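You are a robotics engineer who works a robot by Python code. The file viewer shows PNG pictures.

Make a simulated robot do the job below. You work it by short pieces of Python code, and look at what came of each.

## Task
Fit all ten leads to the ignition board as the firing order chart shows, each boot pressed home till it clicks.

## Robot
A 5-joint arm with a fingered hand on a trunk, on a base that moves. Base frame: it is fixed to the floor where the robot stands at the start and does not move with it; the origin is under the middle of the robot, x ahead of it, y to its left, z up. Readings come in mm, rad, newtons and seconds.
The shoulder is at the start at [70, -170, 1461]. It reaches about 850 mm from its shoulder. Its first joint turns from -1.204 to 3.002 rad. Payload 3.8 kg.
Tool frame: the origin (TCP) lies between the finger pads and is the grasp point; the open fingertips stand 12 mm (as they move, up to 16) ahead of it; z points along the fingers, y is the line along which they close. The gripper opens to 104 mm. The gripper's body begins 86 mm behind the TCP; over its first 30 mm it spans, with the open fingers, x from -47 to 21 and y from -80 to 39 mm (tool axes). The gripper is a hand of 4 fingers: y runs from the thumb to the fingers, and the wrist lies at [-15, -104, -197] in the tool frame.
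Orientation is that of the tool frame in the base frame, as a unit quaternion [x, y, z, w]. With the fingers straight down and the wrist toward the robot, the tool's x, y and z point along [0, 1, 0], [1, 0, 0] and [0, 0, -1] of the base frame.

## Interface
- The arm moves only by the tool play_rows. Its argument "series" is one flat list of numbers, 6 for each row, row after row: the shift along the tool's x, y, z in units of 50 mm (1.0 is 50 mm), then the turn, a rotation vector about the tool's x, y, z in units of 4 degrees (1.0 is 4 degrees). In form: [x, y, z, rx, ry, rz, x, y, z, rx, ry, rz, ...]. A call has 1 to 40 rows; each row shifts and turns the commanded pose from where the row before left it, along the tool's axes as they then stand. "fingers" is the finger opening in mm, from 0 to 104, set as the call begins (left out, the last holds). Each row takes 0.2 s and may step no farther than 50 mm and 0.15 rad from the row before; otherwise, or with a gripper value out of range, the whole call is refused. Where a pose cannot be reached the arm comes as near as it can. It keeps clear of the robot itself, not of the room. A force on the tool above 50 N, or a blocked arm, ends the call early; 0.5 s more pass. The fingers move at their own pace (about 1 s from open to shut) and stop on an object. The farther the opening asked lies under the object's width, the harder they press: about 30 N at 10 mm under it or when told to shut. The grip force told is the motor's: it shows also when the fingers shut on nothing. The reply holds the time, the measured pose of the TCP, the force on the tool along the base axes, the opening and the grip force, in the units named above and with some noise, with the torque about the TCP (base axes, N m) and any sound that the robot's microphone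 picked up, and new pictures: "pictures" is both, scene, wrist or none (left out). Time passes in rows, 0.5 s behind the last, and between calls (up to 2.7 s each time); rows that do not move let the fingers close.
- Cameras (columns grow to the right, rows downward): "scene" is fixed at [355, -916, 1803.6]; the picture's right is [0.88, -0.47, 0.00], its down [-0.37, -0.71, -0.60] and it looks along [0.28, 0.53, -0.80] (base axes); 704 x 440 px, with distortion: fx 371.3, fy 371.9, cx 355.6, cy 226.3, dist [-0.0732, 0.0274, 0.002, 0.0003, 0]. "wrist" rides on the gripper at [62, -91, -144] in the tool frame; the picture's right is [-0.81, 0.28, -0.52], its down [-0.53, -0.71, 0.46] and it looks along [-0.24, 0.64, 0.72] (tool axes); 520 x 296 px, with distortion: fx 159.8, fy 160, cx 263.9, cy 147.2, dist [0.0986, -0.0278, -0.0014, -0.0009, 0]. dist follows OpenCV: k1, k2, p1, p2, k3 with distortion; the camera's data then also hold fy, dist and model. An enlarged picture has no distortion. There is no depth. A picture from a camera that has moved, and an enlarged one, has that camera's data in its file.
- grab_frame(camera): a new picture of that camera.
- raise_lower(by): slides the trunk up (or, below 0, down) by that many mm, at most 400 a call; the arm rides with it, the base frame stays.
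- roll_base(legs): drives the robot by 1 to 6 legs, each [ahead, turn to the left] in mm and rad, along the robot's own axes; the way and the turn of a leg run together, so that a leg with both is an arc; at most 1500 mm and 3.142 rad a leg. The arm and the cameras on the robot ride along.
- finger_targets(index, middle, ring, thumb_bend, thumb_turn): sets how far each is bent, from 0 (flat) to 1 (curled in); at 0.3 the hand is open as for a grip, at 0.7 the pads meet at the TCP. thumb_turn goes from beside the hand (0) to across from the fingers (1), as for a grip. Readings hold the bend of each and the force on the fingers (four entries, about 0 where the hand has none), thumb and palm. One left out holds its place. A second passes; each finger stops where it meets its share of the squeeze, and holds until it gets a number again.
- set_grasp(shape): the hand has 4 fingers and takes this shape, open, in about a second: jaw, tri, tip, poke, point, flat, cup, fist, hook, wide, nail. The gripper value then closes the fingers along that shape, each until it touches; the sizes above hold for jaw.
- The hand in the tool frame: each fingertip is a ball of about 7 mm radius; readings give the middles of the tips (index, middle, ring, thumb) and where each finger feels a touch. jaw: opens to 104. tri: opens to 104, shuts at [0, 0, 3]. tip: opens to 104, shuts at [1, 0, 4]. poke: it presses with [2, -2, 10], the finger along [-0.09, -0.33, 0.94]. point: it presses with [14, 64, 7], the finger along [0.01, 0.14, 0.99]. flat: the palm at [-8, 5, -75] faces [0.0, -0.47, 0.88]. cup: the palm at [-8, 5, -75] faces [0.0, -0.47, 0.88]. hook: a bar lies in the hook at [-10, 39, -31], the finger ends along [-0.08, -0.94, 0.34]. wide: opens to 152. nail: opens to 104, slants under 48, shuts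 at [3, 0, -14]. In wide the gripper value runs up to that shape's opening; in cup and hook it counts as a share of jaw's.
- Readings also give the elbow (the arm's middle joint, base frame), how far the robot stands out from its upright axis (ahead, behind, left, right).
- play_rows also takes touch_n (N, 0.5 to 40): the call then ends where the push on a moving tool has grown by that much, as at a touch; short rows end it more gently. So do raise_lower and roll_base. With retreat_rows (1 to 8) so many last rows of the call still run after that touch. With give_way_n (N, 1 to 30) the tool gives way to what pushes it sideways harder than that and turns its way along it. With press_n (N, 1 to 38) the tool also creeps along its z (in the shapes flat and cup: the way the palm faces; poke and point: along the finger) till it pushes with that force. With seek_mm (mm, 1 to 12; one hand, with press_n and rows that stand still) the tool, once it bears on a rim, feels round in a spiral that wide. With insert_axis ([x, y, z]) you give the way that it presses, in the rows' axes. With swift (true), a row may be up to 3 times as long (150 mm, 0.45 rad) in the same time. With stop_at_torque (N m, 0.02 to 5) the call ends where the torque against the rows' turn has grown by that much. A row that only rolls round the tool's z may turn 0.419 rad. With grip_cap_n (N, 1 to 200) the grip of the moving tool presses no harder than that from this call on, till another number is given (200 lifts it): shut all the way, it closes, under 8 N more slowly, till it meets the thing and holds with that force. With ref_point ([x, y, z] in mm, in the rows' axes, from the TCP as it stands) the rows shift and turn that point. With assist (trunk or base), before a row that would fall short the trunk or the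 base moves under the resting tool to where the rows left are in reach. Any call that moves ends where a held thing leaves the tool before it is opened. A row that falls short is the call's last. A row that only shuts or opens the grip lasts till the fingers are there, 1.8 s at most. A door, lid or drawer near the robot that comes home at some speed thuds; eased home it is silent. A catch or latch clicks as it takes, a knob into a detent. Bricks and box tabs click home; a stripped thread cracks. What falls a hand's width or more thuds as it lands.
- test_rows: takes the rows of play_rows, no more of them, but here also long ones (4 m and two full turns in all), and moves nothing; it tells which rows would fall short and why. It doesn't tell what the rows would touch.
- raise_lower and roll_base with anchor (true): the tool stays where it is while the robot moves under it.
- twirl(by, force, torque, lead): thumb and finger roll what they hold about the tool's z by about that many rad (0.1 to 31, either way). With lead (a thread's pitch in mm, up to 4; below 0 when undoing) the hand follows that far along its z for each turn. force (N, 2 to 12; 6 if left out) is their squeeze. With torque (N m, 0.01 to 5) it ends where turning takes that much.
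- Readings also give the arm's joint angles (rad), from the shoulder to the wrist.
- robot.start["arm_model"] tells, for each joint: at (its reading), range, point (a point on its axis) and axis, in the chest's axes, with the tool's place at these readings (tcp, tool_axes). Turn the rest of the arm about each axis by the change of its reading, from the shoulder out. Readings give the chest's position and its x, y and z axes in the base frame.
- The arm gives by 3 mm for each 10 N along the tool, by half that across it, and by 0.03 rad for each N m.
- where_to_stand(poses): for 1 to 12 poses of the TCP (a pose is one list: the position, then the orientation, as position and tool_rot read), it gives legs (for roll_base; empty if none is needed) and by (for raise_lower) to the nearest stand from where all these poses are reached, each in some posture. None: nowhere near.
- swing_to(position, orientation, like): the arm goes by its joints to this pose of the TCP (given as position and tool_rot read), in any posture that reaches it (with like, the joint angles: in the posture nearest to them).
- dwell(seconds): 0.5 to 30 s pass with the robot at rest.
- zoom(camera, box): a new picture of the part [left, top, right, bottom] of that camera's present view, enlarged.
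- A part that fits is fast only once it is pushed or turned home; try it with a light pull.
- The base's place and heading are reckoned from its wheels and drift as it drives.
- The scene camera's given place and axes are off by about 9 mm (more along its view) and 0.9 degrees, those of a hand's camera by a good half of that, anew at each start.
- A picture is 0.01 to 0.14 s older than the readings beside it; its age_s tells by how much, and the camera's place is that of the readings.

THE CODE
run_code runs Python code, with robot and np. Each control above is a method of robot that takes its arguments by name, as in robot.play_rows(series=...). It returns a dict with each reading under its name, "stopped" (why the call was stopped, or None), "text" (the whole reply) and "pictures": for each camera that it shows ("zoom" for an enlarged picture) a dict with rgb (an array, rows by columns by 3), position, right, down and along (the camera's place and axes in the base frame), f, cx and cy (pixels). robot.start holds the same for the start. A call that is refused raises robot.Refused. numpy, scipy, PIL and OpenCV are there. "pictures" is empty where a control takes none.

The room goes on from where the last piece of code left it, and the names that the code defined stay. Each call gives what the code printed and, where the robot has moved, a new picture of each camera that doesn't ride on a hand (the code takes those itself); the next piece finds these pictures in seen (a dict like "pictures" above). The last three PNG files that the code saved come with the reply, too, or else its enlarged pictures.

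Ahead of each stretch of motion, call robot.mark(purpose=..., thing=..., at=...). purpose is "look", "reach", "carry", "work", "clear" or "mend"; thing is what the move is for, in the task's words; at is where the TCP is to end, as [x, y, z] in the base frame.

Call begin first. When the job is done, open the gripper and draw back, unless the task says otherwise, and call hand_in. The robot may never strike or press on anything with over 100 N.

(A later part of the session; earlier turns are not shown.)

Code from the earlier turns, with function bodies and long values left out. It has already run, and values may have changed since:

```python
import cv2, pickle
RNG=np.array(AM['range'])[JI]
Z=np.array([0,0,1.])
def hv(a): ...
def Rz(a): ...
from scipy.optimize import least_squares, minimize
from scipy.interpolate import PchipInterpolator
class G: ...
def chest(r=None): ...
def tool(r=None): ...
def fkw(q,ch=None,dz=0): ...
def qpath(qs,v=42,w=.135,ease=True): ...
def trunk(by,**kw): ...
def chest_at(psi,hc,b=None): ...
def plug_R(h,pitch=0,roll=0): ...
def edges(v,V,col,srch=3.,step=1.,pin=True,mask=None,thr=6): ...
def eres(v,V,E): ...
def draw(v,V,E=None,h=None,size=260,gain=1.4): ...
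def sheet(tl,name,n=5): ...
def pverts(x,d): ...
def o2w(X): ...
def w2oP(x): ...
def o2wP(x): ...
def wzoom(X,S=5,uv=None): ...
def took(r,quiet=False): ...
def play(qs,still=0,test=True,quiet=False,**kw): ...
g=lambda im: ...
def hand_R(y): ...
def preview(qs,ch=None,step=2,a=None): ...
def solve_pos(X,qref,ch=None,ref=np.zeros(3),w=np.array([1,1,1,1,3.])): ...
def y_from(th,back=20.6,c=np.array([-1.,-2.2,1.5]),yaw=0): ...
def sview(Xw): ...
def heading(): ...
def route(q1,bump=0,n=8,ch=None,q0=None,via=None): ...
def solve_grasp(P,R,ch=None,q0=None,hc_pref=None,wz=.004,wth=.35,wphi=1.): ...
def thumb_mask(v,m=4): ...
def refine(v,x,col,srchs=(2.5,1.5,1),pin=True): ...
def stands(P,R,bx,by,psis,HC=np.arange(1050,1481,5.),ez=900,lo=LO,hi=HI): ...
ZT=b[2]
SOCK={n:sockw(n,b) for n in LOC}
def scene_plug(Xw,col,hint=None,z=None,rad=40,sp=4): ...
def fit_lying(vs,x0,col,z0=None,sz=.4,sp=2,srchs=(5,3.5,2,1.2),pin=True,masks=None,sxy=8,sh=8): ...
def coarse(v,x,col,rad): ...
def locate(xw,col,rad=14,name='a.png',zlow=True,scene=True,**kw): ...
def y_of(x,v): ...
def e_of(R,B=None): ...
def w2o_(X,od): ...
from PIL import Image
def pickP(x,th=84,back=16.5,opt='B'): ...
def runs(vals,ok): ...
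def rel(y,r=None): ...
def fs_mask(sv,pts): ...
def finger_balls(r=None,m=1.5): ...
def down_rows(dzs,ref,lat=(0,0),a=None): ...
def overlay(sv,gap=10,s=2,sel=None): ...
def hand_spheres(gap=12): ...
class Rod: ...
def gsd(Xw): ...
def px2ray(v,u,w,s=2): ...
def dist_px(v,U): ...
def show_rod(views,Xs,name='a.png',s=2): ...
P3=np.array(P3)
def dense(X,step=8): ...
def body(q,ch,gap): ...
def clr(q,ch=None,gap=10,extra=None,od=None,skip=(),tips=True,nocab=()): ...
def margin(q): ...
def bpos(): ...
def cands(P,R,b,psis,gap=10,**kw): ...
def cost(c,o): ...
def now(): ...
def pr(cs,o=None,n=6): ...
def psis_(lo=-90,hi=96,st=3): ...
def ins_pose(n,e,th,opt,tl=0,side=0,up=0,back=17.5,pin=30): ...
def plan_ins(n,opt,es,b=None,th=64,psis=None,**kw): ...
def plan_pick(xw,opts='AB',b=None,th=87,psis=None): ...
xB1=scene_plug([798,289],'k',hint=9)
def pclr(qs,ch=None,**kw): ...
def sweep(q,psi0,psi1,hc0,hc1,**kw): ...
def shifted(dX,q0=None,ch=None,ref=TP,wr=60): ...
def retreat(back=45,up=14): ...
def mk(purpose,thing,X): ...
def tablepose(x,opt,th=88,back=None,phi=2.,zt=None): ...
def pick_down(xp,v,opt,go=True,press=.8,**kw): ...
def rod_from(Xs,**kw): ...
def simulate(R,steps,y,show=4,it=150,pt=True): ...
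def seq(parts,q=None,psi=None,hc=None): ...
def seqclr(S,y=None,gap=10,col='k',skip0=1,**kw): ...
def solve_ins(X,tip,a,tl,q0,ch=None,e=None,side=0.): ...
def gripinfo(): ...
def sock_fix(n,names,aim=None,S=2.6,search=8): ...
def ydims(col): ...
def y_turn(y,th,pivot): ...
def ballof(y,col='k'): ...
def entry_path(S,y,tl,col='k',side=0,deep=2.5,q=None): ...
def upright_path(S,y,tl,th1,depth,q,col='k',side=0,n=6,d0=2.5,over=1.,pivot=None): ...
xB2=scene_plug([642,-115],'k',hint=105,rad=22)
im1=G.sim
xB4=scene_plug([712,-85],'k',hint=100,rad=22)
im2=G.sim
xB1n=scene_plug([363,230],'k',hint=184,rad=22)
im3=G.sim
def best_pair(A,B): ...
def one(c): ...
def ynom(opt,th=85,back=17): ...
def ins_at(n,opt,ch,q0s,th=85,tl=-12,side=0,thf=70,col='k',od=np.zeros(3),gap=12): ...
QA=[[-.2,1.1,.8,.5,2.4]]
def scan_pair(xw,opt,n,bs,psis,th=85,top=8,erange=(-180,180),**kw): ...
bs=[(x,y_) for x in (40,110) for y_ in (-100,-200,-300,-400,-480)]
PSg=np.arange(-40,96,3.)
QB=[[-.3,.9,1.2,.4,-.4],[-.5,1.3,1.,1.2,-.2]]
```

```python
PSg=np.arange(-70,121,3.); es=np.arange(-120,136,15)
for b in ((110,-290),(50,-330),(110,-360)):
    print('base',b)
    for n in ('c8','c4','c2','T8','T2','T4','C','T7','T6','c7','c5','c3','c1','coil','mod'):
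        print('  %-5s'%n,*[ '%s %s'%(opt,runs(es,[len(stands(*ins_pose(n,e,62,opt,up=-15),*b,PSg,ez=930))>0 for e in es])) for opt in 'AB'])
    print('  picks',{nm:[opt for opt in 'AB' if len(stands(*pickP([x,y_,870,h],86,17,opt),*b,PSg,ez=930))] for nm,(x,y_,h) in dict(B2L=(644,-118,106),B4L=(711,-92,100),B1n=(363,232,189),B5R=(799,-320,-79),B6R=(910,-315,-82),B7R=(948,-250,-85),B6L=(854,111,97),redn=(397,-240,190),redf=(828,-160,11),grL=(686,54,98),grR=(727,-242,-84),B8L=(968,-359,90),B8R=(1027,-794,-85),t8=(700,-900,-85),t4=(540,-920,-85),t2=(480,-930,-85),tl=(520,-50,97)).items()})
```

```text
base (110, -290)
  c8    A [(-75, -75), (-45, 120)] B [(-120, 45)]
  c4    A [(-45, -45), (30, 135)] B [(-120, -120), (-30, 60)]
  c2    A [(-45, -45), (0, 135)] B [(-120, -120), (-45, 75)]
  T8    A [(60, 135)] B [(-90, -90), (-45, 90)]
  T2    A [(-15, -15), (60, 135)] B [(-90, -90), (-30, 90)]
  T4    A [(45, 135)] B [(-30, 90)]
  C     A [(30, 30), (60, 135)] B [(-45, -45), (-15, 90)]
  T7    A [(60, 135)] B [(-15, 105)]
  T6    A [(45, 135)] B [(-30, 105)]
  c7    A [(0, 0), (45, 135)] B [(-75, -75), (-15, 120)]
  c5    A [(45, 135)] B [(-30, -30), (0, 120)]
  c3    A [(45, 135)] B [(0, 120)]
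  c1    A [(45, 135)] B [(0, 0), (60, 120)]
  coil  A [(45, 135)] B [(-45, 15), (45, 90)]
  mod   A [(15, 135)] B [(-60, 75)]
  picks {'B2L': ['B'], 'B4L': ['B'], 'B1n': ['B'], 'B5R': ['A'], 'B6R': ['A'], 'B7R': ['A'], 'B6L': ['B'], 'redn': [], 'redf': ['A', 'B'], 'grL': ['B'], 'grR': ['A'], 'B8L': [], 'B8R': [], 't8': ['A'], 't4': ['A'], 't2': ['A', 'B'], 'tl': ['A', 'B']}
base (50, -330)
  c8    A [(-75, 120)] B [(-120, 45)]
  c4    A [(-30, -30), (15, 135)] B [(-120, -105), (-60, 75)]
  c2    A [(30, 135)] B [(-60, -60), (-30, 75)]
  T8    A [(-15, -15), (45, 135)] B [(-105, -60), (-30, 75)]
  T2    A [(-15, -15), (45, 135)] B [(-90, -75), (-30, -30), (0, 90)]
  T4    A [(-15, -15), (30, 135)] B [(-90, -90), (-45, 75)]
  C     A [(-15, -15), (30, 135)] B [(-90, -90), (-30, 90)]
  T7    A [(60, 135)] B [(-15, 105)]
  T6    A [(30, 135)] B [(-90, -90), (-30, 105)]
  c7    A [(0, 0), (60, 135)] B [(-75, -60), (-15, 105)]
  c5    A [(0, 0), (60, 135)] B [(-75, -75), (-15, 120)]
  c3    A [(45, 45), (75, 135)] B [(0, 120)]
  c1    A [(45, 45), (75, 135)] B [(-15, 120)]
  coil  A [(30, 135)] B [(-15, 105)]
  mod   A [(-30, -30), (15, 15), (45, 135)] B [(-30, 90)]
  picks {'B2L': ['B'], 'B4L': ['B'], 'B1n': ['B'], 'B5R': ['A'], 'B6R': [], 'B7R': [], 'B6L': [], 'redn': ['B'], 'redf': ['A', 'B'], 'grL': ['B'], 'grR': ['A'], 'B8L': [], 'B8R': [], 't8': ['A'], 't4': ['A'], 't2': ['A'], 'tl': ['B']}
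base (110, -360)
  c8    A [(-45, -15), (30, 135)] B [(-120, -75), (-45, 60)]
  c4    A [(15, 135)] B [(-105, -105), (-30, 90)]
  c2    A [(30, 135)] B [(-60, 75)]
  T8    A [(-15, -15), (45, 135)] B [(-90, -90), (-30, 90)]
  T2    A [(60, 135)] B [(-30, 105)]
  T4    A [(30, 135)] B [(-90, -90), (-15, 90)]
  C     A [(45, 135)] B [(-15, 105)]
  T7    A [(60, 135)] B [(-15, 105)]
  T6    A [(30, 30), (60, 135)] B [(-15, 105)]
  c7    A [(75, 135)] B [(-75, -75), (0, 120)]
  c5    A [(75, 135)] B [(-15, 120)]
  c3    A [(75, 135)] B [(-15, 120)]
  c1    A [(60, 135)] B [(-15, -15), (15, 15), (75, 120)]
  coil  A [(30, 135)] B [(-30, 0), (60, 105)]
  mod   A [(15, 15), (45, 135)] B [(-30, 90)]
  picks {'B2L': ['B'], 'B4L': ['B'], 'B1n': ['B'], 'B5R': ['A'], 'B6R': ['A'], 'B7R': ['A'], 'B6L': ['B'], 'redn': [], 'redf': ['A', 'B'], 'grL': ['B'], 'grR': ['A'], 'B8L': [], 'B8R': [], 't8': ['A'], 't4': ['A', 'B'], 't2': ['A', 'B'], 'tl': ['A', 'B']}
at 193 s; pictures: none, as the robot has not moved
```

```python
def od_rot(dm,c):
    w=o2w(c); G.od[2]+=dm; G.od[:2]+=(w-o2w(c))[:2]
def wpsi(): return heading()+np.degrees(G.od[2]/1000)
def turn(psi,ahead=0):
    """psi in odometry terms"""
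    h0=heading(); r=took(robot.roll_base(legs=[[float(ahead),float(np.radians(psi-h0)/G.gain)]])); od_rot(-(heading()-h0)*.24,chest()[0]); return r
def pred_od(psi):
    od=G.od.copy(); od_rot(-(psi-heading())*.24,chest()[0]); out=G.od.copy(); G.od=od; return out
def turnw(pw): return turn(heading()+(pw-wpsi())/(1-.24*np.pi/180*1000/1000*57.3/1000*17.45) if False else heading()+(pw-wpsi())/.986)
def drive(b,pw,back=False):
    d=np.asarray(b,float)-bpos(); a=np.degrees(np.arctan2(d[1],d[0])); L=np.linalg.norm(d)
    if back: a=(a+360)%360-180; L=-L
    t1=((a-wpsi()+180)%360-180); t2=(pw-a+180)%360-180; c0=chest()[0]; k=.986*G.gain
    r=took(robot.roll_base(legs=[[0.,float(np.radians(t1)/k)],[float(L),0.],[0.,float(np.radians(t2)/k)]])); od_rot(-t1*.24,c0); od_rot(-t2*.24,chest()[0]); return r
def now(): return dict(psi=wpsi(),hc=chest()[0][2],q=G.q,b=bpos())
def psis_(lo=-90,hi=110,st=3): h=wpsi(); a=np.arange(-60,61)*st+h; return a[(a>=lo)&(a<=hi)]
def wsweep(q,pts,**kw):
    """pts: (bx,by,psi,hc) in world terms"""
    L=[]
    for a,b in zip(pts[:-1],pts[1:]):
        a=np.array(a,float); b=np.array(b,float); n=int(np.abs((b-a)/[15,15,1.5,15]).max())+2
        for t in np.linspace(0,1,n): x=a+(b-a)*t; L.append((clr(q,chest_at(x[2],x[3],x[:2]),od=np.zeros(3),**kw),x.round()))
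    i=int(np.argmin([l[0][0][0] for l in L])); j=int(np.argmin([l[0][1][0] for l in L])); print('  sweep hard',L[i][0][0],L[i][1],'soft',L[j][0][1],L[j][1])
B0=np.array([110,-290.])
cs=plan_pick(xB2,'B',b=B0,psis=np.arange(30,70,2.),th=84)
for c in cs: print(one(c))
c=min(cs,key=lambda c:abs(c['hc']-1350)); print('->',one(c))
ch2=chest_at(c['psi'],chest()[0][2],B0); qr=solve_pos(np.array([625,-135,1100.]),c['q'],ch2); print(qr,fkw(qr,ch2)[0],fkw(qr,ch2)[1][:,2])
rt=retreat(); qs=qpath(rt+route(qr,bump=70,q0=rt[-1]),v=46); preview(qs,step=4); print(len(qs),pclr(qs[1:],gap=30))
hc=chest()[0][2]; wsweep(qr,[(0,0,wpsi(),hc),(0,0,-69,hc),(*B0,-69,hc),(*B0,c['psi'],hc)],gap=30)
```

```text
B psi 44 hc 1298 q [ 0.07  0.27  1.96 -1.43  0.58] (-20.5, 'elbow', 'bankL') (21.2, 'th0', '1')
B psi 46 hc 1331 q [ 0.01  0.3   1.89 -1.32  0.64] (13.8, 'elbow', 'bankL') (21.2, 'th0', '1')
B psi 48 hc 1356 q [-0.03  0.33  1.84 -1.24  0.7 ] (20.4, 'mid0', 'table') (21.2, 'th0', '1')
B psi 50 hc 1376 q [-0.07  0.36  1.79 -1.17  0.75] (20.4, 'mid0', 'table') (21.2, 'th0', '1')
B psi 52 hc 1392 q [-0.1   0.39  1.75 -1.11  0.81] (20.4, 'mid0', 'table') (21.2, 'th0', '1')
B psi 54 hc 1405 q [-0.13  0.42  1.72 -1.07  0.86] (20.4, 'mid0', 'table') (21.2, 'th0', '1')
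B psi 56 hc 1415 q [-0.16  0.45  1.7  -1.03  0.92] (20.4, 'mid0', 'table') (21.2, 'th0', '1')
B psi 58 hc 1424 q [-0.2   0.48  1.68 -1.    0.98] (20.5, 'mid0', 'table') (21.2, 'th0', '1')
B psi 60 hc 1430 q [-0.23  0.51  1.67 -0.97  1.04] (20.5, 'mid0', 'table') (21.2, 'th0', '1')
B psi 62 hc 1436 q [-0.26  0.54  1.66 -0.95  1.1 ] (20.5, 'mid0', 'table') (21.2, 'th0', '1')
B psi 64 hc 1439 q [-0.3   0.58  1.65 -0.93  1.16] (20.5, 'mid0', 'table') (21.2, 'th0', '1')
B psi 66 hc 1442 q [-0.34  0.61  1.65 -0.92  1.23] (20.5, 'mid0', 'table') (21.2, 'th0', '1')
B psi 68 hc 1443 q [-0.38  0.64  1.65 -0.9   1.3 ] (20.5, 'mid0', 'table') (21.2, 'th0', '1')
-> B psi 48 hc 1356 q [-0.03  0.33  1.84 -1.24  0.7 ] (20.4, 'mid0', 'table') (21.2, 'th0', '1')
[ 0.26  0.33  2.39 -1.86 -0.34] [ 635.68 -128.26 1092.54] [ 0.47 -0.23 -0.85]
  tcp [ 617. -515.  999.] wrist [ 408. -592. 1023.] cam [ 460. -544. 1087.] elbow [ 258. -396. 1166.] pin [ 0.41  0.4  -0.82]
  tcp [ 602. -492. 1042.] wrist [ 419. -614. 1081.] cam [ 449. -538. 1129.] elbow [ 248. -421. 1202.] pin [ 0.39  0.25 -0.89]
  tcp [ 604. -420. 1074.] wrist [ 465. -586. 1129.] cam [ 456. -494. 1150.] elbow [ 249. -435. 1238.] pin [ 0.5   0.12 -0.86]
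  tcp [ 630. -316. 1087.] wrist [ 512. -496. 1149.] cam [ 481. -407. 1140.] elbow [ 253. -438. 1254.] pin [ 0.72  0.05 -0.69]
  tcp [ 702. -308. 1063.] wrist [ 520. -397. 1157.] cam [ 530. -309. 1123.] elbow [ 253. -437. 1249.] pin [ 0.65 -0.45 -0.61]
  tcp [ 693. -338. 1065.] wrist [ 502. -311. 1177.] cam [ 545. -249. 1121.] elbow [ 253. -434. 1241.] pin [ 0.32 -0.83 -0.46]
  tcp [ 596. -295. 1111.] wrist [ 430. -201. 1228.] cam [ 472. -167. 1151.] elbow [ 253. -423. 1212.] pin [ 0.13 -0.97 -0.2 ]
  tcp [ 552. -126. 1106.] wrist [ 389. -102. 1257.] cam [ 397.  -58. 1174.] elbow [ 263. -253. 1050.] pin [ 0.47 -0.84 -0.26]
  tcp [ 543.  -90. 1092.] wrist [ 400.  -77. 1264.] cam [ 392.  -36. 1179.] elbow [ 272. -192. 1036.] pin [ 0.52 -0.8  -0.3 ]
31 ((40.8, 'mid0', 'boot T1', 3), (5.1, 'th1', '1', 20))
  sweep hard (41.2, 'elbow', 'coil') [ 110. -290.   27. 1339.] soft (26.0, 'th0', '1') [ 110. -290.   23. 1339.]
at 193 s; pictures: none, as the robot has not moved
```

```python
c=[c for c in cs if c['psi']==54][0]; HCd=1478
ch2=chest_at(c['psi'],HCd,B0); qr=solve_pos(np.array([625,-135,1095.]),c['q'],ch2); print(qr,fkw(qr,ch2)[0],fkw(qr,ch2)[1][:,2])
rt=retreat(35,10); chd=chest_at(heading(),HCd)
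qs=qpath([rt[-1],qr],v=46); n0=len(qpath(rt))
Gq=G.q; G.q=rt[-1]; qs=qpath([qr],v=46); G.q=Gq
preview(qs,chd,step=3); print(len(qs),pclr(qs,chd,gap=30))
wsweep(qr,[(0,0,wpsi(),HCd),(0,0,-69,HCd),(*B0,-69,HCd),(*B0,c['psi'],HCd)],gap=30)
print(sweep(G.q,heading(),heading(),chest()[0][2],HCd,gap=2))
```

```text
[-0.28  0.65  2.25 -1.23  0.86] [ 625. -135. 1095.] [ 0.2   0.12 -0.97]
  tcp [ 618. -516. 1133.] wrist [ 409. -590. 1163.] cam [ 462. -541. 1223.] elbow [ 256. -397. 1305.] pin [ 0.4   0.36 -0.84]
  tcp [ 668. -422. 1069.] wrist [ 464. -484. 1134.] cam [ 519. -419. 1174.] elbow [ 238. -385. 1278.] pin [ 0.34  0.1  -0.94]
  tcp [ 667. -297. 1036.] wrist [ 476. -341. 1143.] cam [ 529. -264. 1151.] elbow [ 213. -370. 1249.] pin [ 0.23 -0.21 -0.95]
  tcp [ 599. -190. 1056.] wrist [ 431. -215. 1200.] cam [ 473. -135. 1175.] elbow [ 182. -353. 1224.] pin [ 0.14 -0.49 -0.86]
  tcp [ 518. -146. 1095.] wrist [ 370. -156. 1262.] cam [ 399.  -79. 1215.] elbow [ 159. -340. 1209.] pin [ 0.12 -0.66 -0.75]
  tcp [ 518. -146. 1095.] wrist [ 370. -156. 1262.] cam [ 399.  -79. 1215.] elbow [ 159. -340. 1209.] pin [ 0.12 -0.66 -0.75]
13 ((68.0, 'ring1', 'boot T1', 3), (-12.9, 'th1', '1', 4))
  sweep hard (88.9, 'th0', 'boot T1') [ 110. -290.   18. 1478.] soft (28.4, 'th0', '1') [ 110. -290.   29. 1478.]
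((4.3, 'th0', 'boot T1', 0.0), (5.7, 'th0', '1', 0.1))
at 193 s; pictures: none, as the robot has not moved
```

```python
qs=qpath(route(qr,bump=5,ch=chd),v=46); print(len(qs),pclr(qs,chd,gap=30)); assert pclr(qs,chd,gap=30)[1][0]>10
mk('mend','dropped blue lead: reach its left boot, for cylinder 8',xB2[:3]+[5,-16,3])
trunk(HCd-chest()[0][2]); play(qpath(route(qr,bump=5),v=46),fingers=32)
r=drive(B0,54); print(G.od,bpos(),wpsi(),r['robot x, y, heading'])
p,R=tool(); sv=sview(o2w(p)+[0,0,20]); Image.fromarray(overlay(sv,gap=32,s=1.3,sel=('idx','mid','th'))).save('a.png')
wv=wzoom(None,1.6,(250,190)); Image.fromarray(cv2.resize(g(wv['rgb']),None,fx=2,fy=2,interpolation=cv2.INTER_CUBIC)).save('b.png')
```

```text
18 ((118.3, 'ring2', 'boot T1', 3), (48.1, 'mid0', '1', 6))
t 194.9 stop None pos [ 628.2 -500.7 1130. ] F [-0.2, -0.3, -0.2] M [0.0, -0.01, -0.01] gap 0.0 grip 22.9 hc 1478.0 psi 21.6 
t 199.1 stop None pos [ 518.7 -143.8 1095.1] F [-0.3, -0.4, -0.8] M [0.0, -0.02, -0.03] gap 31.4 grip 0.2 hc 1478.5 psi 21.6 
t 210.0 stop None pos [ 616.2 -151.2 1095.5] F [0.4, -0.5, -0.4] M [-0.04, -0.01, -0.02] gap 31.4 grip 0.1 hc 1478.5 psi 52.7 
[ 8.14  4.84 -8.14] [ 103.85 -289.85] 52.189106836029524 [100.3, -293.0, 0.921]
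at 210 s; pictures: scene, a.png, b.png
```

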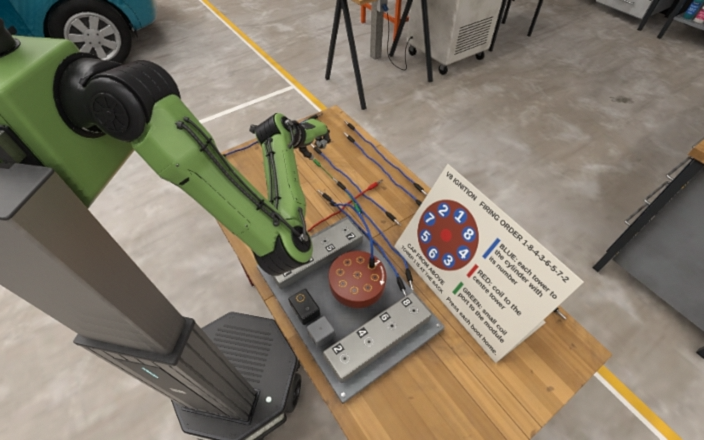

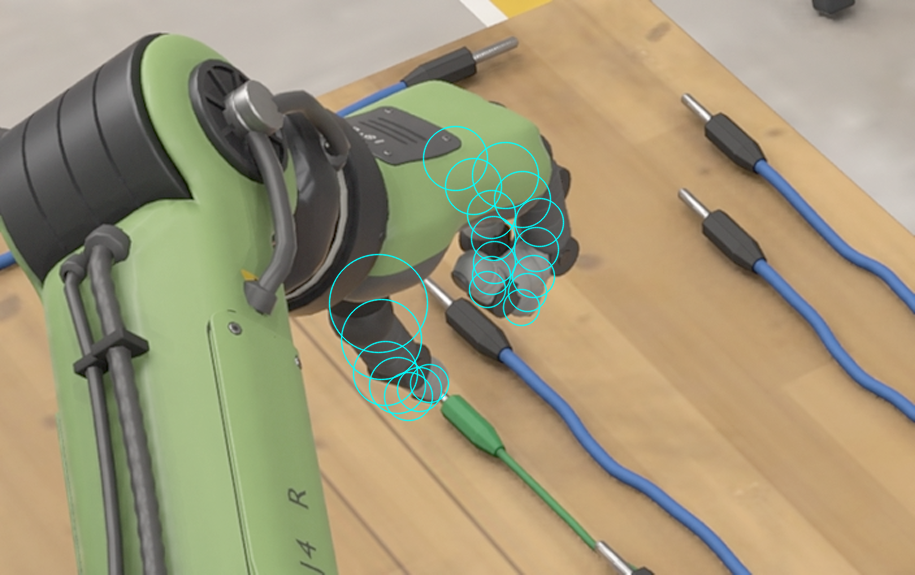

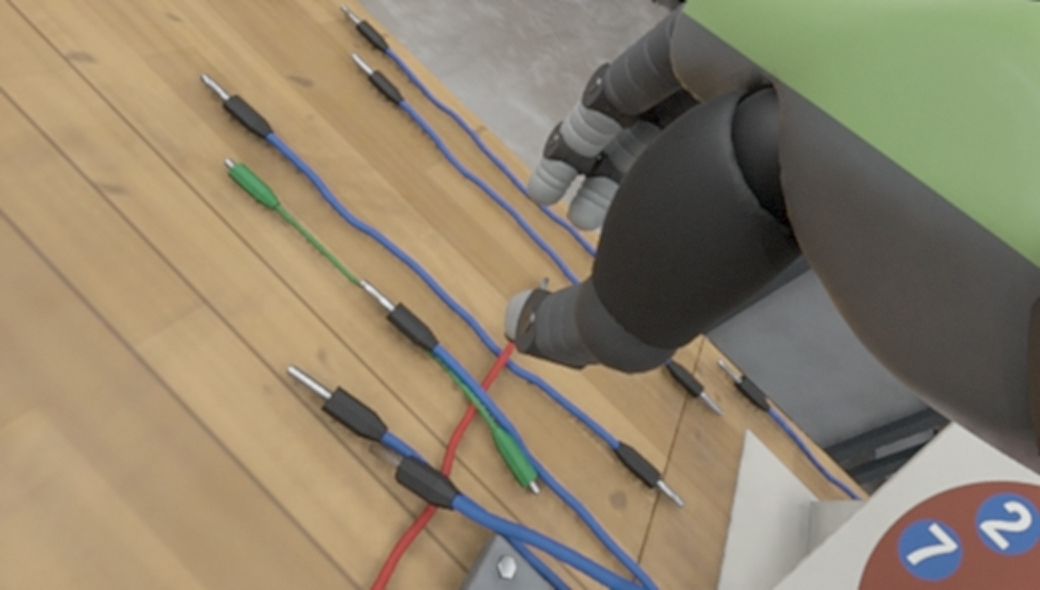

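```python
def reloc(items,rad=22,socks=()):
    A=[];B=[];tl=[]
    for xw,col in items:
        xn=w2oP(xw); v=wzoom(xn[:3]-3*hv(xn[3]),5)
        x1,EE,st=fit_lying([v],coarse(v,xn,col,rad),col,z0=xw[2],sp=2,sz=.1,masks=[thumb_mask(v)],srchs=(2.5,1.8,1.2),sxy=3,sh=3); print('  ',x1,(x1-xn)[:4],st); A.append(x1[:2]); B.append(xw[:2]); tl.append(draw(v,pverts(x1,ydims(col)),size=300))
    A=np.array(A); B=np.array(B); a=A-A.mean(0); b=B-B.mean(0); th=np.arctan2((a[:,0]*b[:,1]-a[:,1]*b[:,0]).sum(),(a*b).sum())
    G.od=np.r_[B.mean(0)-(Rz(th)[:2,:2]@A.mean(0)),th*1000]; print('od',G.od,'base',bpos(),wpsi()); G.tl=tl
xB5L=scene_plug([713,110],'k',hint=101,rad=22); xB5R=scene_plug([799,-320],'k',hint=-79,rad=22)
reloc([(xB2,'k'),(xB5L,'k'),(xB5R,'k')]); tl0=G.tl
def lean_fit(x0w,col='k',S=5,sig=(6,6,4,15,10,20),srchs=(5,3.5,2.2,1.4,1),shift=1.,floor_=True,v=None,pins=(True,True),msk=None):
    """a plug in any pose, from the wrist and the scene camera; returns the pose in the odometry frame"""
    d=ydims(col); x0=w2oP(np.array(x0w,float)); v=v or wzoom(x0[:3]-8*plug_R(*x0[3:6])[:,0],S); sv=sview(np.array(x0w[:3],float)); vs=[v,sv]; masks=[thumb_mask(v),msk or fs_mask(sv,finger_balls(m=0))]; x=np.r_[x0,0,0,0]
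    VV=lambda x,i:pverts(x[:6],d)+(x[6:] if i else 0)
    for srch in srchs:
        EE=[edges(w,VV(x,i),col,srch=srch,step=.7,pin=pins[i],mask=masks[i],thr=4) for i,w in enumerate(vs)]
        f=lambda x:np.concatenate([eres(w,VV(x,i),E)/1.5 for i,(w,E) in enumerate(zip(vs,EE))])
        def gg(x):
            r=f(x); fs=srch/2; return np.r_[np.sign(r)*fs*np.sqrt(np.log1p((r/fs)**2)),(x[:6]-x0)/sig,x[6:]/shift,(pverts(x[:6],d)[:,2].min()-(ZT if floor_ is True else floor_))/.7 if floor_ else 0]
        x=least_squares(gg,x).x
    G.tl=[draw(w,VV(x,i),E,size=400,h=None) for i,(w,E) in enumerate(zip(vs,EE))]; print('lean',x[:6],'shift',x[6:],[len(E) for E in EE],round(float(np.median(abs(f(x)))*1.5),2)); return x[:6],v
def lean_init(tip,h,pitch,col='k'): return np.r_[np.array(tip,float)-plug_R(h,pitch)[:,0]*ydims(col)[4],h,pitch,0]
xt1,v=lean_fit(lean_init([642,-167,864],95,52)); sheet(G.tl,'a.png'); sheet(tl0,'b.png'); XT={'1':o2wP(xt1)}
```

```text
scene plug [713.32 110.5  870.07  99.44   1.34   1.61] 1.18 (111, 0.21)
scene plug [ 798.45 -319.91  870.08  -79.46   -2.14    0.47] 1.25 (125, 0.25)
   [ 634.78 -120.38  870.07  105.7     2.55    1.18] [-1.87 -2.8  -0.   -0.45] (147, 0.29)
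   [702.67 109.53 870.07 100.36   0.2   -3.22] [-1.62 -1.86  0.    0.45] (142, 0.31)
   [ 790.83 -322.13  870.07  -78.04   -0.66    0.64] [-2.1  -3.82 -0.    0.96] (137, 0.29)
od [ 9.82  6.36 -6.32] base [ 106.06 -288.15] 52.293470857544115
lean [ 639.04 -180.47  883.95   86.15   41.7   -14.03] shift [ 0.06 -0.25 -0.14] [174, 70] 0.34
at 210 s; pictures: a.png, b.png
```

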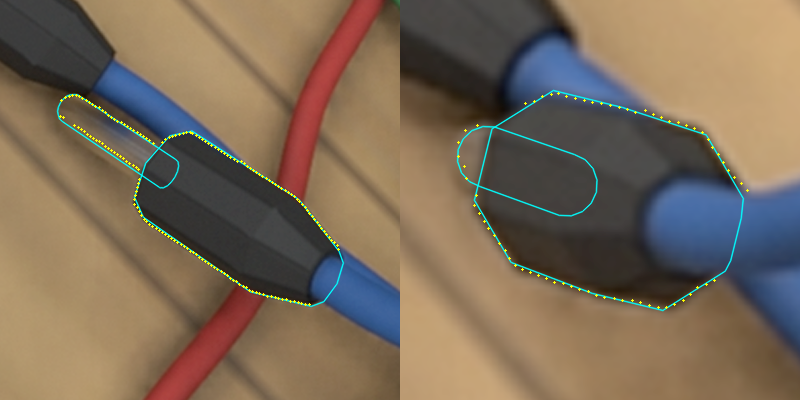

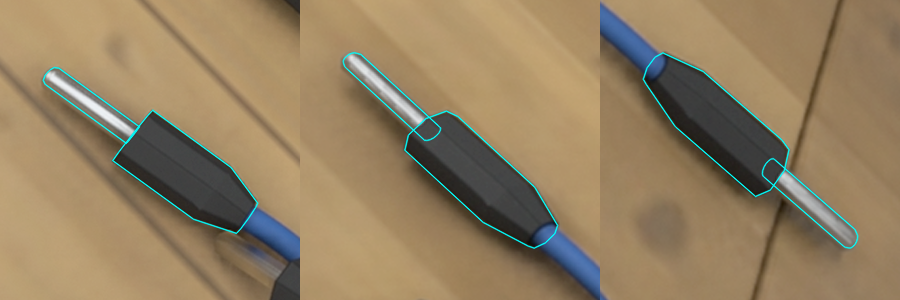

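```python
def tailpts(xw,col='k'): a=plug_R(*xw[3:5])[:,0]; return np.array([xw[:3]-a*t for t in (40,30,20,10,0,-15,-28)])
G.cab['1']=dense(np.vstack([P3[[0,1,2,3,4,5,6,7,8,9,11,12,13,14,15,16,17,18]],tailpts(XT['1'])]))
def stand_pick(xw,opt,th=84,q0=None,hc=None,**kw):
    P,R=tablepose(w2oP(xw),opt,th,**kw); q,dz,e=solve_grasp(P,R,q0=q0,hc_pref=hc or chest()[0][2],wz=.004,wth=.8,wphi=1.); print('stand',q,'hc %.0f'%(chest()[0][2]+dz),e); return q,dz,P
qf,dz,P=stand_pick(xB2,'B',q0=c['q'],hc=1395,back=16.3)
qs=qpath(route(qf,bump=8),v=40); print(pclr(qs,gap=32)); print(sweep(qf,heading(),heading(),chest()[0][2],chest()[0][2]+dz,gap=32,tips=False))
play(qs); trunk(dz+24)
xp,v=locate(xB2,'k',name='b.png'); pick_down(xp,v,'B',go=False,th=84,back=16.3)
```

```text
stand [-0.13  0.42  1.76 -1.05  0.85] hc 1391 [ 0. -0.  0.  0.  0. -0.]
((88.1, 'mid0', 'table', 4), (73.1, 'th0', '1', 4))
((20.4, 'mid0', 'table', 1.0), (18.9, 'th0', '1', 1.0))
t 211.6 stop None pos [ 638.7 -133.9  962.4] F [0.4, -0.3, 0.8] M [0.03, -0.02, -0.01] gap 31.4 grip 0.1 hc 1478.5 psi 52.7 
t 212.9 stop None pos [ 640.3 -134.   897.9] F [0.0, -0.5, 0.1] M [0.01, -0.02, 0.02] gap 31.4 grip 0.0 hc 1414.6 psi 52.7 
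located [ 637.62 -119.68  870.28  106.17    1.29    6.05] moved [2.85 0.59 0.21 0.13] scene shift [ 0.15 -0.26  0.08] (211, 0.3) od [ 6.97  5.51 -6.12]
arm only [ 0.  -0.   0.   0.   0.6 -0.4] | with trunk -0.2 [ 0.  -0.   0.   0.1  0.7 -0.4] P [ 642.63 -135.58  873.44]
at 213 s; pictures: scene, b.png
```

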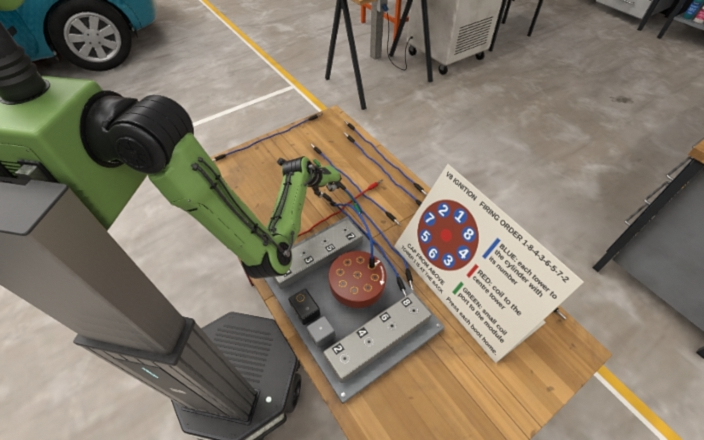

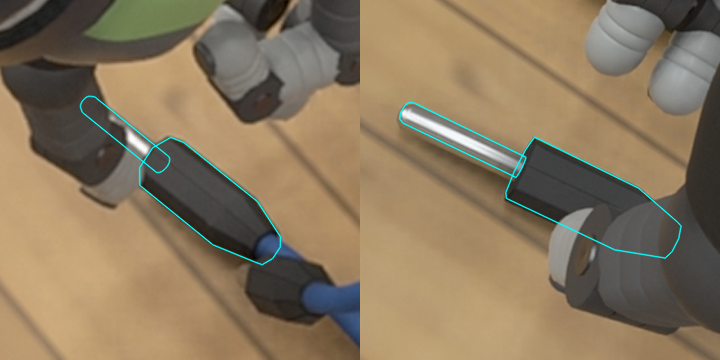

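```python
r=pick_down(xp,v,'B',th=84,back=16.3,press=.5); print(r['fingertips'],r.get('touch'))
v=wzoom(xp[:3],4); x2,E=refine(v,xp,'k'); y=y_of(x2,v); print(x2,len(E),y); rel(y)
y[1]=-1.8; y[4]=0; YH=y.copy(); ball,a=ballof(y)
HC_=chest()[0][2]
def lean_pose(X,ref,a,az,ang,q0,ch):
    """point ref at X, the plug's tail leaning by ang toward the azimuth az"""
    dn=-(Z*np.cos(np.radians(ang))+hv(az)*np.sin(np.radians(ang)))
    def f(q): p,R=fkw(q,ch); return np.r_[p+R@ref-X,150*(R@a-dn)]
    s=least_squares(f,np.clip(q0,RNG[:,0]+.101,RNG[:,1]-.101),bounds=(RNG[:,0]+.1,RNG[:,1]-.1)); return s.x,np.abs(s.fun).max()
for PSI in (34,30,26):
    ch=chest_at(PSI,HC_); Sx=w2o_(SOCK['c8'],pred_od(PSI))
    q,_,e,er=solve_ins(Sx,ball,a,-14,np.array(QB[0]),ch,side=-9); print(PSI,q,round(e),clr(q,ch))
    qh,er=lean_pose(Sx+[0,0,28],ball,a,-85,32,q,ch); print('   hover',qh,er,e_of(fkw(qh,ch)[1]),clr(qh,ch))
```

```text
arm only [ 0.  -0.   0.   0.   0.6 -0.4] | with trunk -0.2 [ 0.  -0.   0.   0.1  0.7 -0.4] P [ 642.63 -135.58  873.44]
t 214.4 stop None pos [ 642.1 -136.1  873.1] F [0.8, -0.4, 0.3] M [-0.03, -0.02, -0.05] gap 31.4 grip 0.0 hc 1414.6 psi 52.7 
[[8.9, 22.8, 4.1], [-9.1, 23.8, 3.7], [-25.1, -7.1, -55.3], [0.2, -23.9, 3.0]] None
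[ 638.4  -117.76  870.51  105.48    1.41   -1.03] 202 [ 17.83   0.52   5.05 -81.98   0.62   0.  ]
   index back 8.7 boot outward by -0.3 side 22.4
   middle back 26.6 boot outward by -2.4 side 23.6
   thumb back 18.0 boot outward by -0.4 side -24.2
34 [-0.44  0.95  0.61  1.38 -0.36] 8 ((31.3, 'idx0', 'bankR'), (121.8, 'mid2', '1'))
   hover [-0.12  0.85  0.13  1.78 -0.24] 17.865300214711038 -4.9796787067120665 ((35.9, 'cam', 'plate'), (127.0, 'idx2', '1'))
30 [-0.45  0.96  0.78  1.23 -0.36] 5 ((31.3, 'idx0', 'bankR'), (121.6, 'mid2', '1'))
   hover [-0.04  0.81  0.13  1.77 -0.23] 6.065017232093662 -12.43567008806121 ((18.5, 'cam', 'plate'), (134.7, 'idx2', '1'))
26 [-0.44  0.95  0.93  1.06 -0.36] 0 ((31.3, 'idx0', 'bankR'), (121.3, 'mid2', '1'))
   hover [-0.03  0.78  0.25  1.69 -0.24] 2.6554673293599507e-06 -16.47604847615965 ((8.5, 'cam', 'plate'), (138.8, 'idx2', '1'))
at 214 s; pictures: scene, 524_zoom.png
```

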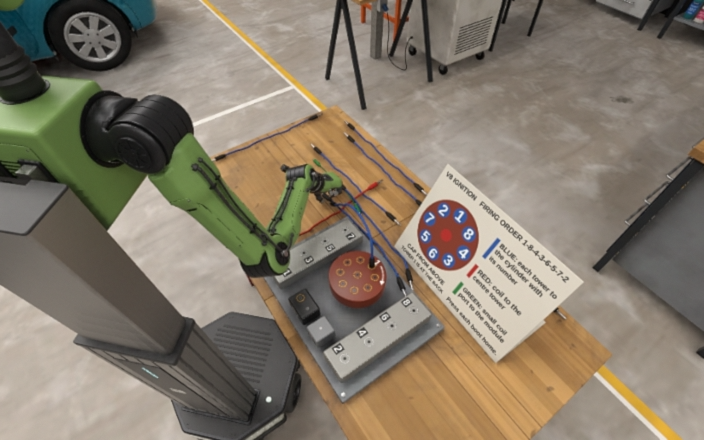

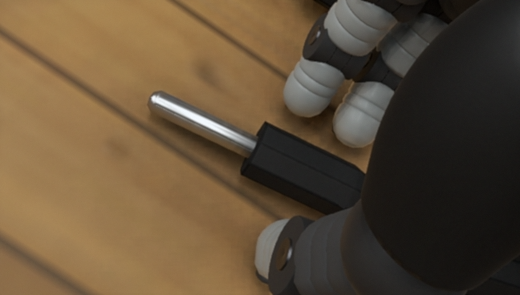

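```python
PSI=27; ch0=chest(); ch=chest_at(PSI,HC_); Sx=w2o_(SOCK['c8'],pred_od(PSI)); TPc=np.array([0,-1.8,3.2])
qh,_,e,er=solve_ins(Sx+[0,0,18],ball,a,-14,np.array(QB[0]),ch,side=-10); print(qh,e)
w1,er=lean_pose(np.array([655,-150,990.]),TPc,a,-76,72,G.q,ch0); print(w1,er)
w2,er=lean_pose(np.array([660,-215,1150.]),TPc,a,-62,55,w1,ch0); print(w2,er)
w3,er=lean_pose(Sx+[-15,30,120],ball,a,-88,34,qh,ch); print(w3,er)
def path(ws,q0=None,**kw):
    Gq=G.q; G.q=Gq if q0 is None else q0
    try: return qpath(ws,**kw)
    finally: G.q=Gq
A1=path([w1,w2],v=46); A2=path([w3,qh],w2,v=46); print(len(A1),len(A2))
S=seq([('arm',A1),('turn',PSI),('arm',A2)]); seqclr(S,y,skip0=3)
p,R=tool(); RD=rod_from([p+R@(y[:3]-40*a),[680,-250,880],[696,-380,878],[696,-490,881],[684,-560,880]]); out=simulate(RD,S,y,show=2)
```

```text
[-0.46  0.99  0.88  1.17 -0.32] 4.326909654036788
[ 0.14  0.45  1.87 -1.72  0.65] 2.8895546289042784e-06
[ 0.01  0.79  2.41 -1.86  0.44] 4.482243256546417
[-0.11  0.9   0.44  1.91 -0.22] 6.268704182368029
9 21
  hard (-0.5, 'plug', 'chart') 29 soft (16.0, 'cam', '1') 29 of 43
   tcp [ 642. -136.  873.] tail [ 679. -579.  883.] dir [-0.2  -0.98  0.04] near (np.float64(6.0), '1')
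   tcp [ 655. -136.  915.] tail [ 679. -579.  883.] dir [-0.2  -0.98  0.04] near (np.float64(26.0), '1')
   tcp [ 658. -151. 1003.] tail [ 685. -574.  876.] dir [-0.05 -0.99 -0.16] near (np.float64(43.0), '1')
   tcp [ 669. -178. 1086.] tail [ 687. -551.  876.] dir [-0.08 -0.85 -0.52] near (np.float64(64.0), '1')
   tcp [ 664. -205. 1142.] tail [ 696. -511.  876.] dir [-0.08 -0.6  -0.8 ] near (np.float64(70.0), '1')
   tcp [ 662. -232. 1152.] tail [ 707. -493.  865.] dir [-0.07 -0.41 -0.91] near (np.float64(78.0), '1')
   tcp [ 666. -274. 1152.] tail [ 708. -494.  865.] dir [-0.11 -0.12 -0.99] near (np.float64(89.0), '1')
   tcp [ 665. -317. 1152.] tail [ 708. -495.  864.] dir [-0.07  0.15 -0.99] near (np.float64(95.0), '1')
   tcp [ 662. -359. 1152.] tail [ 708. -495.  864.] dir [ 0.01  0.37 -0.93] near (np.float64(101.0), '1')
   tcp [ 656. -401. 1152.] tail [ 708. -496.  864.] dir [ 0.1   0.53 -0.84] near (np.float64(108.0), '1')
   tcp [ 646. -442. 1152.] tail [ 708. -496.  864.] dir [ 0.17  0.63 -0.76] near (np.float64(115.0), '1')
   tcp [ 659. -459. 1147.] tail [ 708. -496.  865.] dir [ 0.13  0.7  -0.7 ] near (np.float64(118.0), '1')
   tcp [ 738. -447. 1125.] tail [ 708. -497.  864.] dir [-0.21  0.76 -0.61] near (np.float64(138.0), '1')
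   tcp [ 806. -447. 1098.] tail [ 708. -497.  864.] dir [-0.51  0.73 -0.46] near (np.float64(149.0), '1')
   tcp [ 842. -459. 1076.] tail [ 708. -497.  864.] dir [-0.6   0.72 -0.33] near (np.float64(149.0), '1')
   tcp [ 843. -483. 1060.] tail [ 708. -498.  864.] dir [-0.57  0.78 -0.25] near (np.float64(149.0), '1')
   tcp [ 811. -515. 1053.] tail [ 708. -498.  864.] dir [-0.46  0.87 -0.2 ] near (np.float64(149.0), '1')
   tcp [ 750. -555. 1058.] tail [ 708. -499.  864.] dir [-0.32  0.93 -0.2 ] near (np.float64(149.0), '1')
   tcp [ 674. -599. 1072.] tail [ 714. -515.  865.] dir [-0.17  0.93 -0.34] near (np.float64(156.0), '1')
   tcp [ 654. -632. 1061.] tail [ 728. -567.  865.] dir [-0.2   0.87 -0.45] near (np.float64(184.0), '1')
   tcp [ 666. -637. 1016.] tail [ 729. -568.  864.] dir [-0.58  0.72 -0.38] near (np.float64(178.0), '1')
   tcp [ 668. -637.  985.] tail [ 730. -568.  864.] dir [-0.76  0.57 -0.31] near (np.float64(174.0), '1')
at 214 s; pictures: none, as the robot has not moved
```

```python
def lean_path(keys,a,q0,ch,ref=TPc,step=35):
    p,R=fkw(q0,ch); u=-R@a; K=[(p+R@ref,u)]+[(np.array(X,float),Z*np.cos(np.radians(an))+hv(az)*np.sin(np.radians(an))) for X,az,an in keys]
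    D=np.array([np.r_[X,u*200] for X,u in K]); s=np.r_[0,np.cumsum(np.linalg.norm(np.diff(D,axis=0),axis=1))]; sp_=PchipInterpolator(s,D); q=q0; out=[]; worst=0
    for x in sp_(np.linspace(0,s[-1],int(s[-1]/step)+2)[1:]):
        u=x[3:]/np.linalg.norm(x[3:]); qp=q
        def f(q): p,R=fkw(q,ch); return np.r_[p+R@ref-x[:3],100*(R@a+u),2*(q-qp)]
        lo=RNG[:,0]+.08; lo[2]=.3; r=least_squares(f,np.clip(q,lo+.001,RNG[:,1]-.081),bounds=(lo,RNG[:,1]-.08)); q=r.x; out.append(q); worst=max(worst,np.abs(r.fun[:6]).max())
    return out,round(worst,1)
L1,er=lean_path([([652,-150,980],-76,72),([640,-200,1110],-72,38),([630,-230,1165],-62,20)],a,G.q,ch0); print(er,L1[-1])
L2,er=lean_path([(Sx+[-20,30,215],-88,20),(Sx+[-8,-14,120],-88,28)],a,L1[-1],ch); print(er,L2[-1])
L2+=route(qh,n=3,ch=ch,q0=L2[-1])
A1=path(L1,v=46); A2=path(L2,L1[-1],v=46); print(len(A1),len(A2))
S=seq([('arm',A1),('turn',PSI),('arm',A2)]); seqclr(S,y,skip0=3)
RD=rod_from([p+R@(y[:3]-40*a),[680,-250,880],[696,-380,878],[696,-490,881],[684,-560,880]]); out=simulate(RD,S,y,show=2)
for q in A1[::3]+A2[::3]: print(q)
```

```text
33.8 [ 0.04  0.76  2.43 -1.93 -0.03]
5.9 [-1.07  1.81  2.04 -1.34  1.53]
14 25
  hard (15.3, 'plug', 'bankR') 51 soft (62.6, 'plug', '1') 23 of 52
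   tcp [ 642. -136.  873.] tail [ 679. -579.  883.] dir [-0.2  -0.98  0.04] near (np.float64(6.0), '1')
   tcp [ 650. -141.  929.] tail [ 696. -583.  882.] dir [-0.04 -1.    0.04] near (np.float64(26.0), '1')
   tcp [ 654. -151.  991.] tail [ 698. -577.  876.] dir [ 0.03 -0.99 -0.15] near (np.float64(37.0), '1')
   tcp [ 653. -170. 1043.] tail [ 698. -570.  876.] dir [ 0.03 -0.94 -0.34] near (np.float64(49.0), '1')
   tcp [ 649. -191. 1087.] tail [ 699. -555.  876.] dir [-0.02 -0.82 -0.57] near (np.float64(61.0), '1')
   tcp [ 645. -208. 1120.] tail [ 706. -523.  876.] dir [-0.06 -0.66 -0.75] near (np.float64(74.0), '1')
   tcp [ 645. -220. 1146.] tail [ 734. -454.  865.] dir [-0.04 -0.4  -0.92] near (np.float64(98.0), '1')
   tcp [ 654. -227. 1159.] tail [ 779. -390.  865.] dir [ 0.   -0.21 -0.98] near (np.float64(137.0), '1')
   tcp [ 658. -269. 1159.] tail [ 797. -394.  865.] dir [ 0.03 -0.04 -1.  ] near (np.float64(146.0), '1')
   tcp [ 658. -311. 1159.] tail [ 800. -398.  865.] dir [ 0.02  0.13 -0.99] near (np.float64(135.0), '1')
   tcp [ 655. -353. 1159.] tail [ 803. -407.  865.] dir [ 0.06  0.26 -0.96] near (np.float64(125.0), '1')
   tcp [ 649. -394. 1159.] tail [ 807. -471.  865.] dir [ 0.15  0.19 -0.97] near (np.float64(123.0), '1')
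   tcp [ 640. -435. 1159.] tail [ 793. -545.  865.] dir [ 0.18  0.09 -0.98] near (np.float64(127.0), '1')
   tcp [ 628. -475. 1159.] tail [ 768. -608.  865.] dir [ 0.18  0.04 -0.98] near (np.float64(136.0), '1')
   tcp [ 635. -527. 1158.] tail [ 736. -678.  867.] dir [ 0.11 -0.01 -0.99] near (np.float64(159.0), '1')
   tcp [ 636. -576. 1146.] tail [ 669. -769.  874.] dir [ 0.04 -0.12 -0.99] near (np.float64(181.0), '1')
   tcp [ 646. -633. 1088.] tail [ 661. -910.  865.] dir [ 0.02 -0.42 -0.91] near (np.float64(196.0), '1')
   tcp [ 649. -650. 1029.] tail [ 671. -998.  865.] dir [-0.13 -0.71 -0.7 ] near (np.float64(195.0), '1')
   tcp [ 659. -648. 1022.] tail [ 671. -998.  865.] dir [-0.27 -0.77 -0.57] near (np.float64(192.0), '1')
   tcp [ 673. -636. 1004.] tail [ 679. -989.  865.] dir [-0.37 -0.81 -0.45] near (np.float64(182.0), '1')
   tcp [ 684. -624.  983.] tail [ 692. -978.  865.] dir [-0.45 -0.84 -0.31] near (np.float64(173.0), '1')
   tcp [ 687. -617.  976.] tail [ 704. -968.  865.] dir [-0.47 -0.85 -0.23] near (np.float64(168.0), '1')
   tcp [ 679. -624.  985.] tail [ 711. -962.  865.] dir [-0.46 -0.86 -0.23] near (np.float64(169.0), '1')
   tcp [ 670. -649.  999.] tail [ 712. -961.  865.] dir [-0.49 -0.81 -0.34] near (np.float64(187.0), '1')
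   tcp [ 667. -653. 1000.] tail [ 713. -961.  865.] dir [-0.44 -0.75 -0.49] near (np.float64(190.0), '1')
   tcp [ 668. -642.  990.] tail [ 713. -962.  865.] dir [-0.3  -0.72 -0.63] near (np.float64(179.0), '1')
   tcp [ 668. -637.  985.] tail [ 713. -962.  865.] dir [-0.24 -0.72 -0.65] near (np.float64(174.0), '1')
[-0.09  0.41  1.72 -1.09  0.82]
[ 0.17  0.43  1.83 -1.77  0.63]
[ 0.14  0.54  2.1  -1.93  0.46]
[ 0.01  0.69  2.37 -1.87  0.29]
[ 0.03  0.74  2.43 -1.93  0.01]
[-0.05  0.85  2.43 -1.87  0.05]
[-0.95  1.9   2.37 -1.74  1.34]
[-1.07  1.82  2.05 -1.37  1.52]
[-0.95  1.64  1.95 -1.03  1.05]
[-0.87  1.54  1.8  -0.56  0.71]
[-0.85  1.5   1.55  0.05  0.56]
[-0.8   1.42  1.24  0.71  0.34]
[-0.62  1.2   1.01  1.05 -0.04]
[-0.46  0.99  0.88  1.17 -0.32]
at 214 s; pictures: none, as the robot has not moved
```

```python
HC_=1483; PSI=31; ch0=chest_at(heading(),HC_); ch=chest_at(PSI,HC_); Sx=w2o_(SOCK['c8'],pred_od(PSI))
qh,_,e,er=solve_ins(Sx+[0,0,18],ball,a,-14,np.array(QB[0]),ch,side=-10); print(qh,e,clr(qh,ch)); print(solve_ins(Sx,ball,a,-14,qh,ch,side=-10))
def via_pose(X,az,ang,qref,ch,wx=(.3,.1,1),wa=60,wq=25):
    u=Z*np.cos(np.radians(ang))+hv(az)*np.sin(np.radians(ang))
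    def f(q): p,R=fkw(q,ch); return np.r_[(p-X)*wx,wa*(R@a+u),wq*(q-qref)*.2]
    lo=RNG[:,0]+.1; lo[2]=.35; q=least_squares(f,np.clip(qref,lo+.001,RNG[:,1]-.101),bounds=(lo,RNG[:,1]-.1)).x; p,R=fkw(q,ch); u=-R@a
    print('  via',q,p.round(),'az %.0f lean %.0f e %.0f'%(np.degrees(np.arctan2(u[1],u[0])),np.degrees(np.arccos(u[2])),e_of(R))); return q
qv=via_pose(np.array([630,-270,1180.]),-68,20,(G.q+qh)/2,ch0,wa=150)
qw=via_pose(Sx+[-15,20,160],-88,22,(qv+qh)/2,ch,wx=(1,1,1),wa=150)
A1=path(route(qv,n=6,bump=20,ch=ch0,q0=G.q),v=46); A2=path(route(qw,n=5,bump=10,ch=ch,q0=qv)+route(qh,n=4,ch=ch,q0=qw),qv,v=46); print(len(A1),len(A2))
S=seq([('trunk',HC_),('arm',A1),('turn',PSI),('arm',A2)]); seqclr(S,y,skip0=3)
RD=rod_from([p+R@(y[:3]-40*a),[680,-250,880],[696,-380,878],[696,-490,881],[684,-560,880]]); out=simulate(RD,S,y,show=2)
```

```text
[-0.33  0.82  0.61  1.2  -0.42] -4.708727840355178 ((41.9, 'cam', 'bankR'), (119.3, 'idx2', '1'))
(array([-0.28,  0.77,  0.55,  1.19, -0.44]), np.float64(-1.200328467806711e-13), np.float64(-8.287238138915967), np.float64(3.992991115531197e-06))
  via [-0.52  1.06  1.26  1.54 -0.58] [ 631. -253. 1180.] az -68 lean 20 e 59
  via [-0.22  0.85  0.41  1.78 -0.43] [ 645. -611. 1083.] az -88 lean 22 e 3
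22 10
  hard (15.3, 'plug', 'bankR') 45 soft (-11.2, 'cam', '1') 22 of 46
   tcp [ 642. -136.  873.] tail [ 679. -579.  883.] dir [-0.2  -0.98  0.04] near (np.float64(6.0), '1')
   tcp [ 642. -136.  919.] tail [ 680. -578.  883.] dir [-0.18 -0.98  0.04] near (np.float64(15.0), '1')
   tcp [ 643. -138.  947.] tail [ 685. -578.  882.] dir [-0.08 -1.    0.03] near (np.float64(26.0), '1')
   tcp [ 643. -144.  970.] tail [ 686. -576.  880.] dir [-0.06 -1.   -0.02] near (np.float64(44.0), '1')
   tcp [ 643. -153.  989.] tail [ 685. -570.  877.] dir [-0.13 -0.98 -0.13] near (np.float64(60.0), '1')
   tcp [ 645. -168. 1003.] tail [ 684. -565.  876.] dir [-0.22 -0.96 -0.18] near (np.float64(76.0), '1')
   tcp [ 644. -171. 1025.] tail [ 697. -539.  876.] dir [-0.27 -0.93 -0.27] near (np.float64(98.0), '1')
   tcp [ 639. -169. 1048.] tail [ 722. -498.  865.] dir [-0.24 -0.87 -0.43] near (np.float64(118.0), '1')
   tcp [ 640. -183. 1065.] tail [ 739. -476.  865.] dir [-0.23 -0.8  -0.55] near (np.float64(129.0), '1')
   tcp [ 639. -194. 1091.] tail [ 761. -445.  865.] dir [-0.15 -0.68 -0.71] near (np.float64(141.0), '1')
   tcp [ 636. -211. 1118.] tail [ 782. -407.  865.] dir [-0.02 -0.47 -0.88] near (np.float64(142.0), '1')
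   tcp [ 634. -229. 1146.] tail [ 791. -363.  875.] dir [ 0.09 -0.18 -0.98] near (np.float64(136.0), '1')
   tcp [ 631. -248. 1173.] tail [ 747. -404.  905.] dir [ 0.1  -0.09 -0.99] near (np.float64(92.0), '1')
   tcp [ 632. -274. 1180.] tail [ 704. -454.  911.] dir [ 0.05 -0.13 -0.99] near (np.float64(59.0), '1')
   tcp [ 632. -314. 1180.] tail [ 688. -501.  911.] dir [ 0.04 -0.14 -0.99] near (np.float64(57.0), '1')
   tcp [ 629. -354. 1180.] tail [ 670. -546.  911.] dir [ 0.03 -0.14 -0.99] near (np.float64(71.0), '1')
   tcp [ 623. -394. 1180.] tail [ 649. -582.  909.] dir [ 0.01 -0.11 -0.99] near (np.float64(98.0), '1')
   tcp [ 614. -434. 1180.] tail [ 640. -641.  925.] dir [ 0.04 -0.16 -0.99] near (np.float64(152.0), '1')
   tcp [ 613. -471. 1173.] tail [ 637. -668.  908.] dir [ 0.05 -0.14 -0.99] near (np.float64(151.0), '1')
   tcp [ 629. -539. 1136.] tail [ 635. -729.  865.] dir [ 0.  -0.1 -1. ] near (np.float64(148.0), '1')
   tcp [ 643. -599. 1094.] tail [ 641. -845.  865.] dir [-0.03 -0.27 -0.96] near (np.float64(166.0), '1')
   tcp [ 654. -622. 1045.] tail [ 642. -873.  864.] dir [-0.26 -0.21 -0.94] near (np.float64(168.0), '1')
   tcp [ 665. -635.  997.] tail [ 642. -875.  864.] dir [-0.66 -0.2  -0.72] near (np.float64(173.0), '1')
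   tcp [ 668. -638.  985.] tail [ 642. -876.  864.] dir [-0.74 -0.21 -0.64] near (np.float64(176.0), '1')
at 214 s; pictures: none, as the robot has not moved
```

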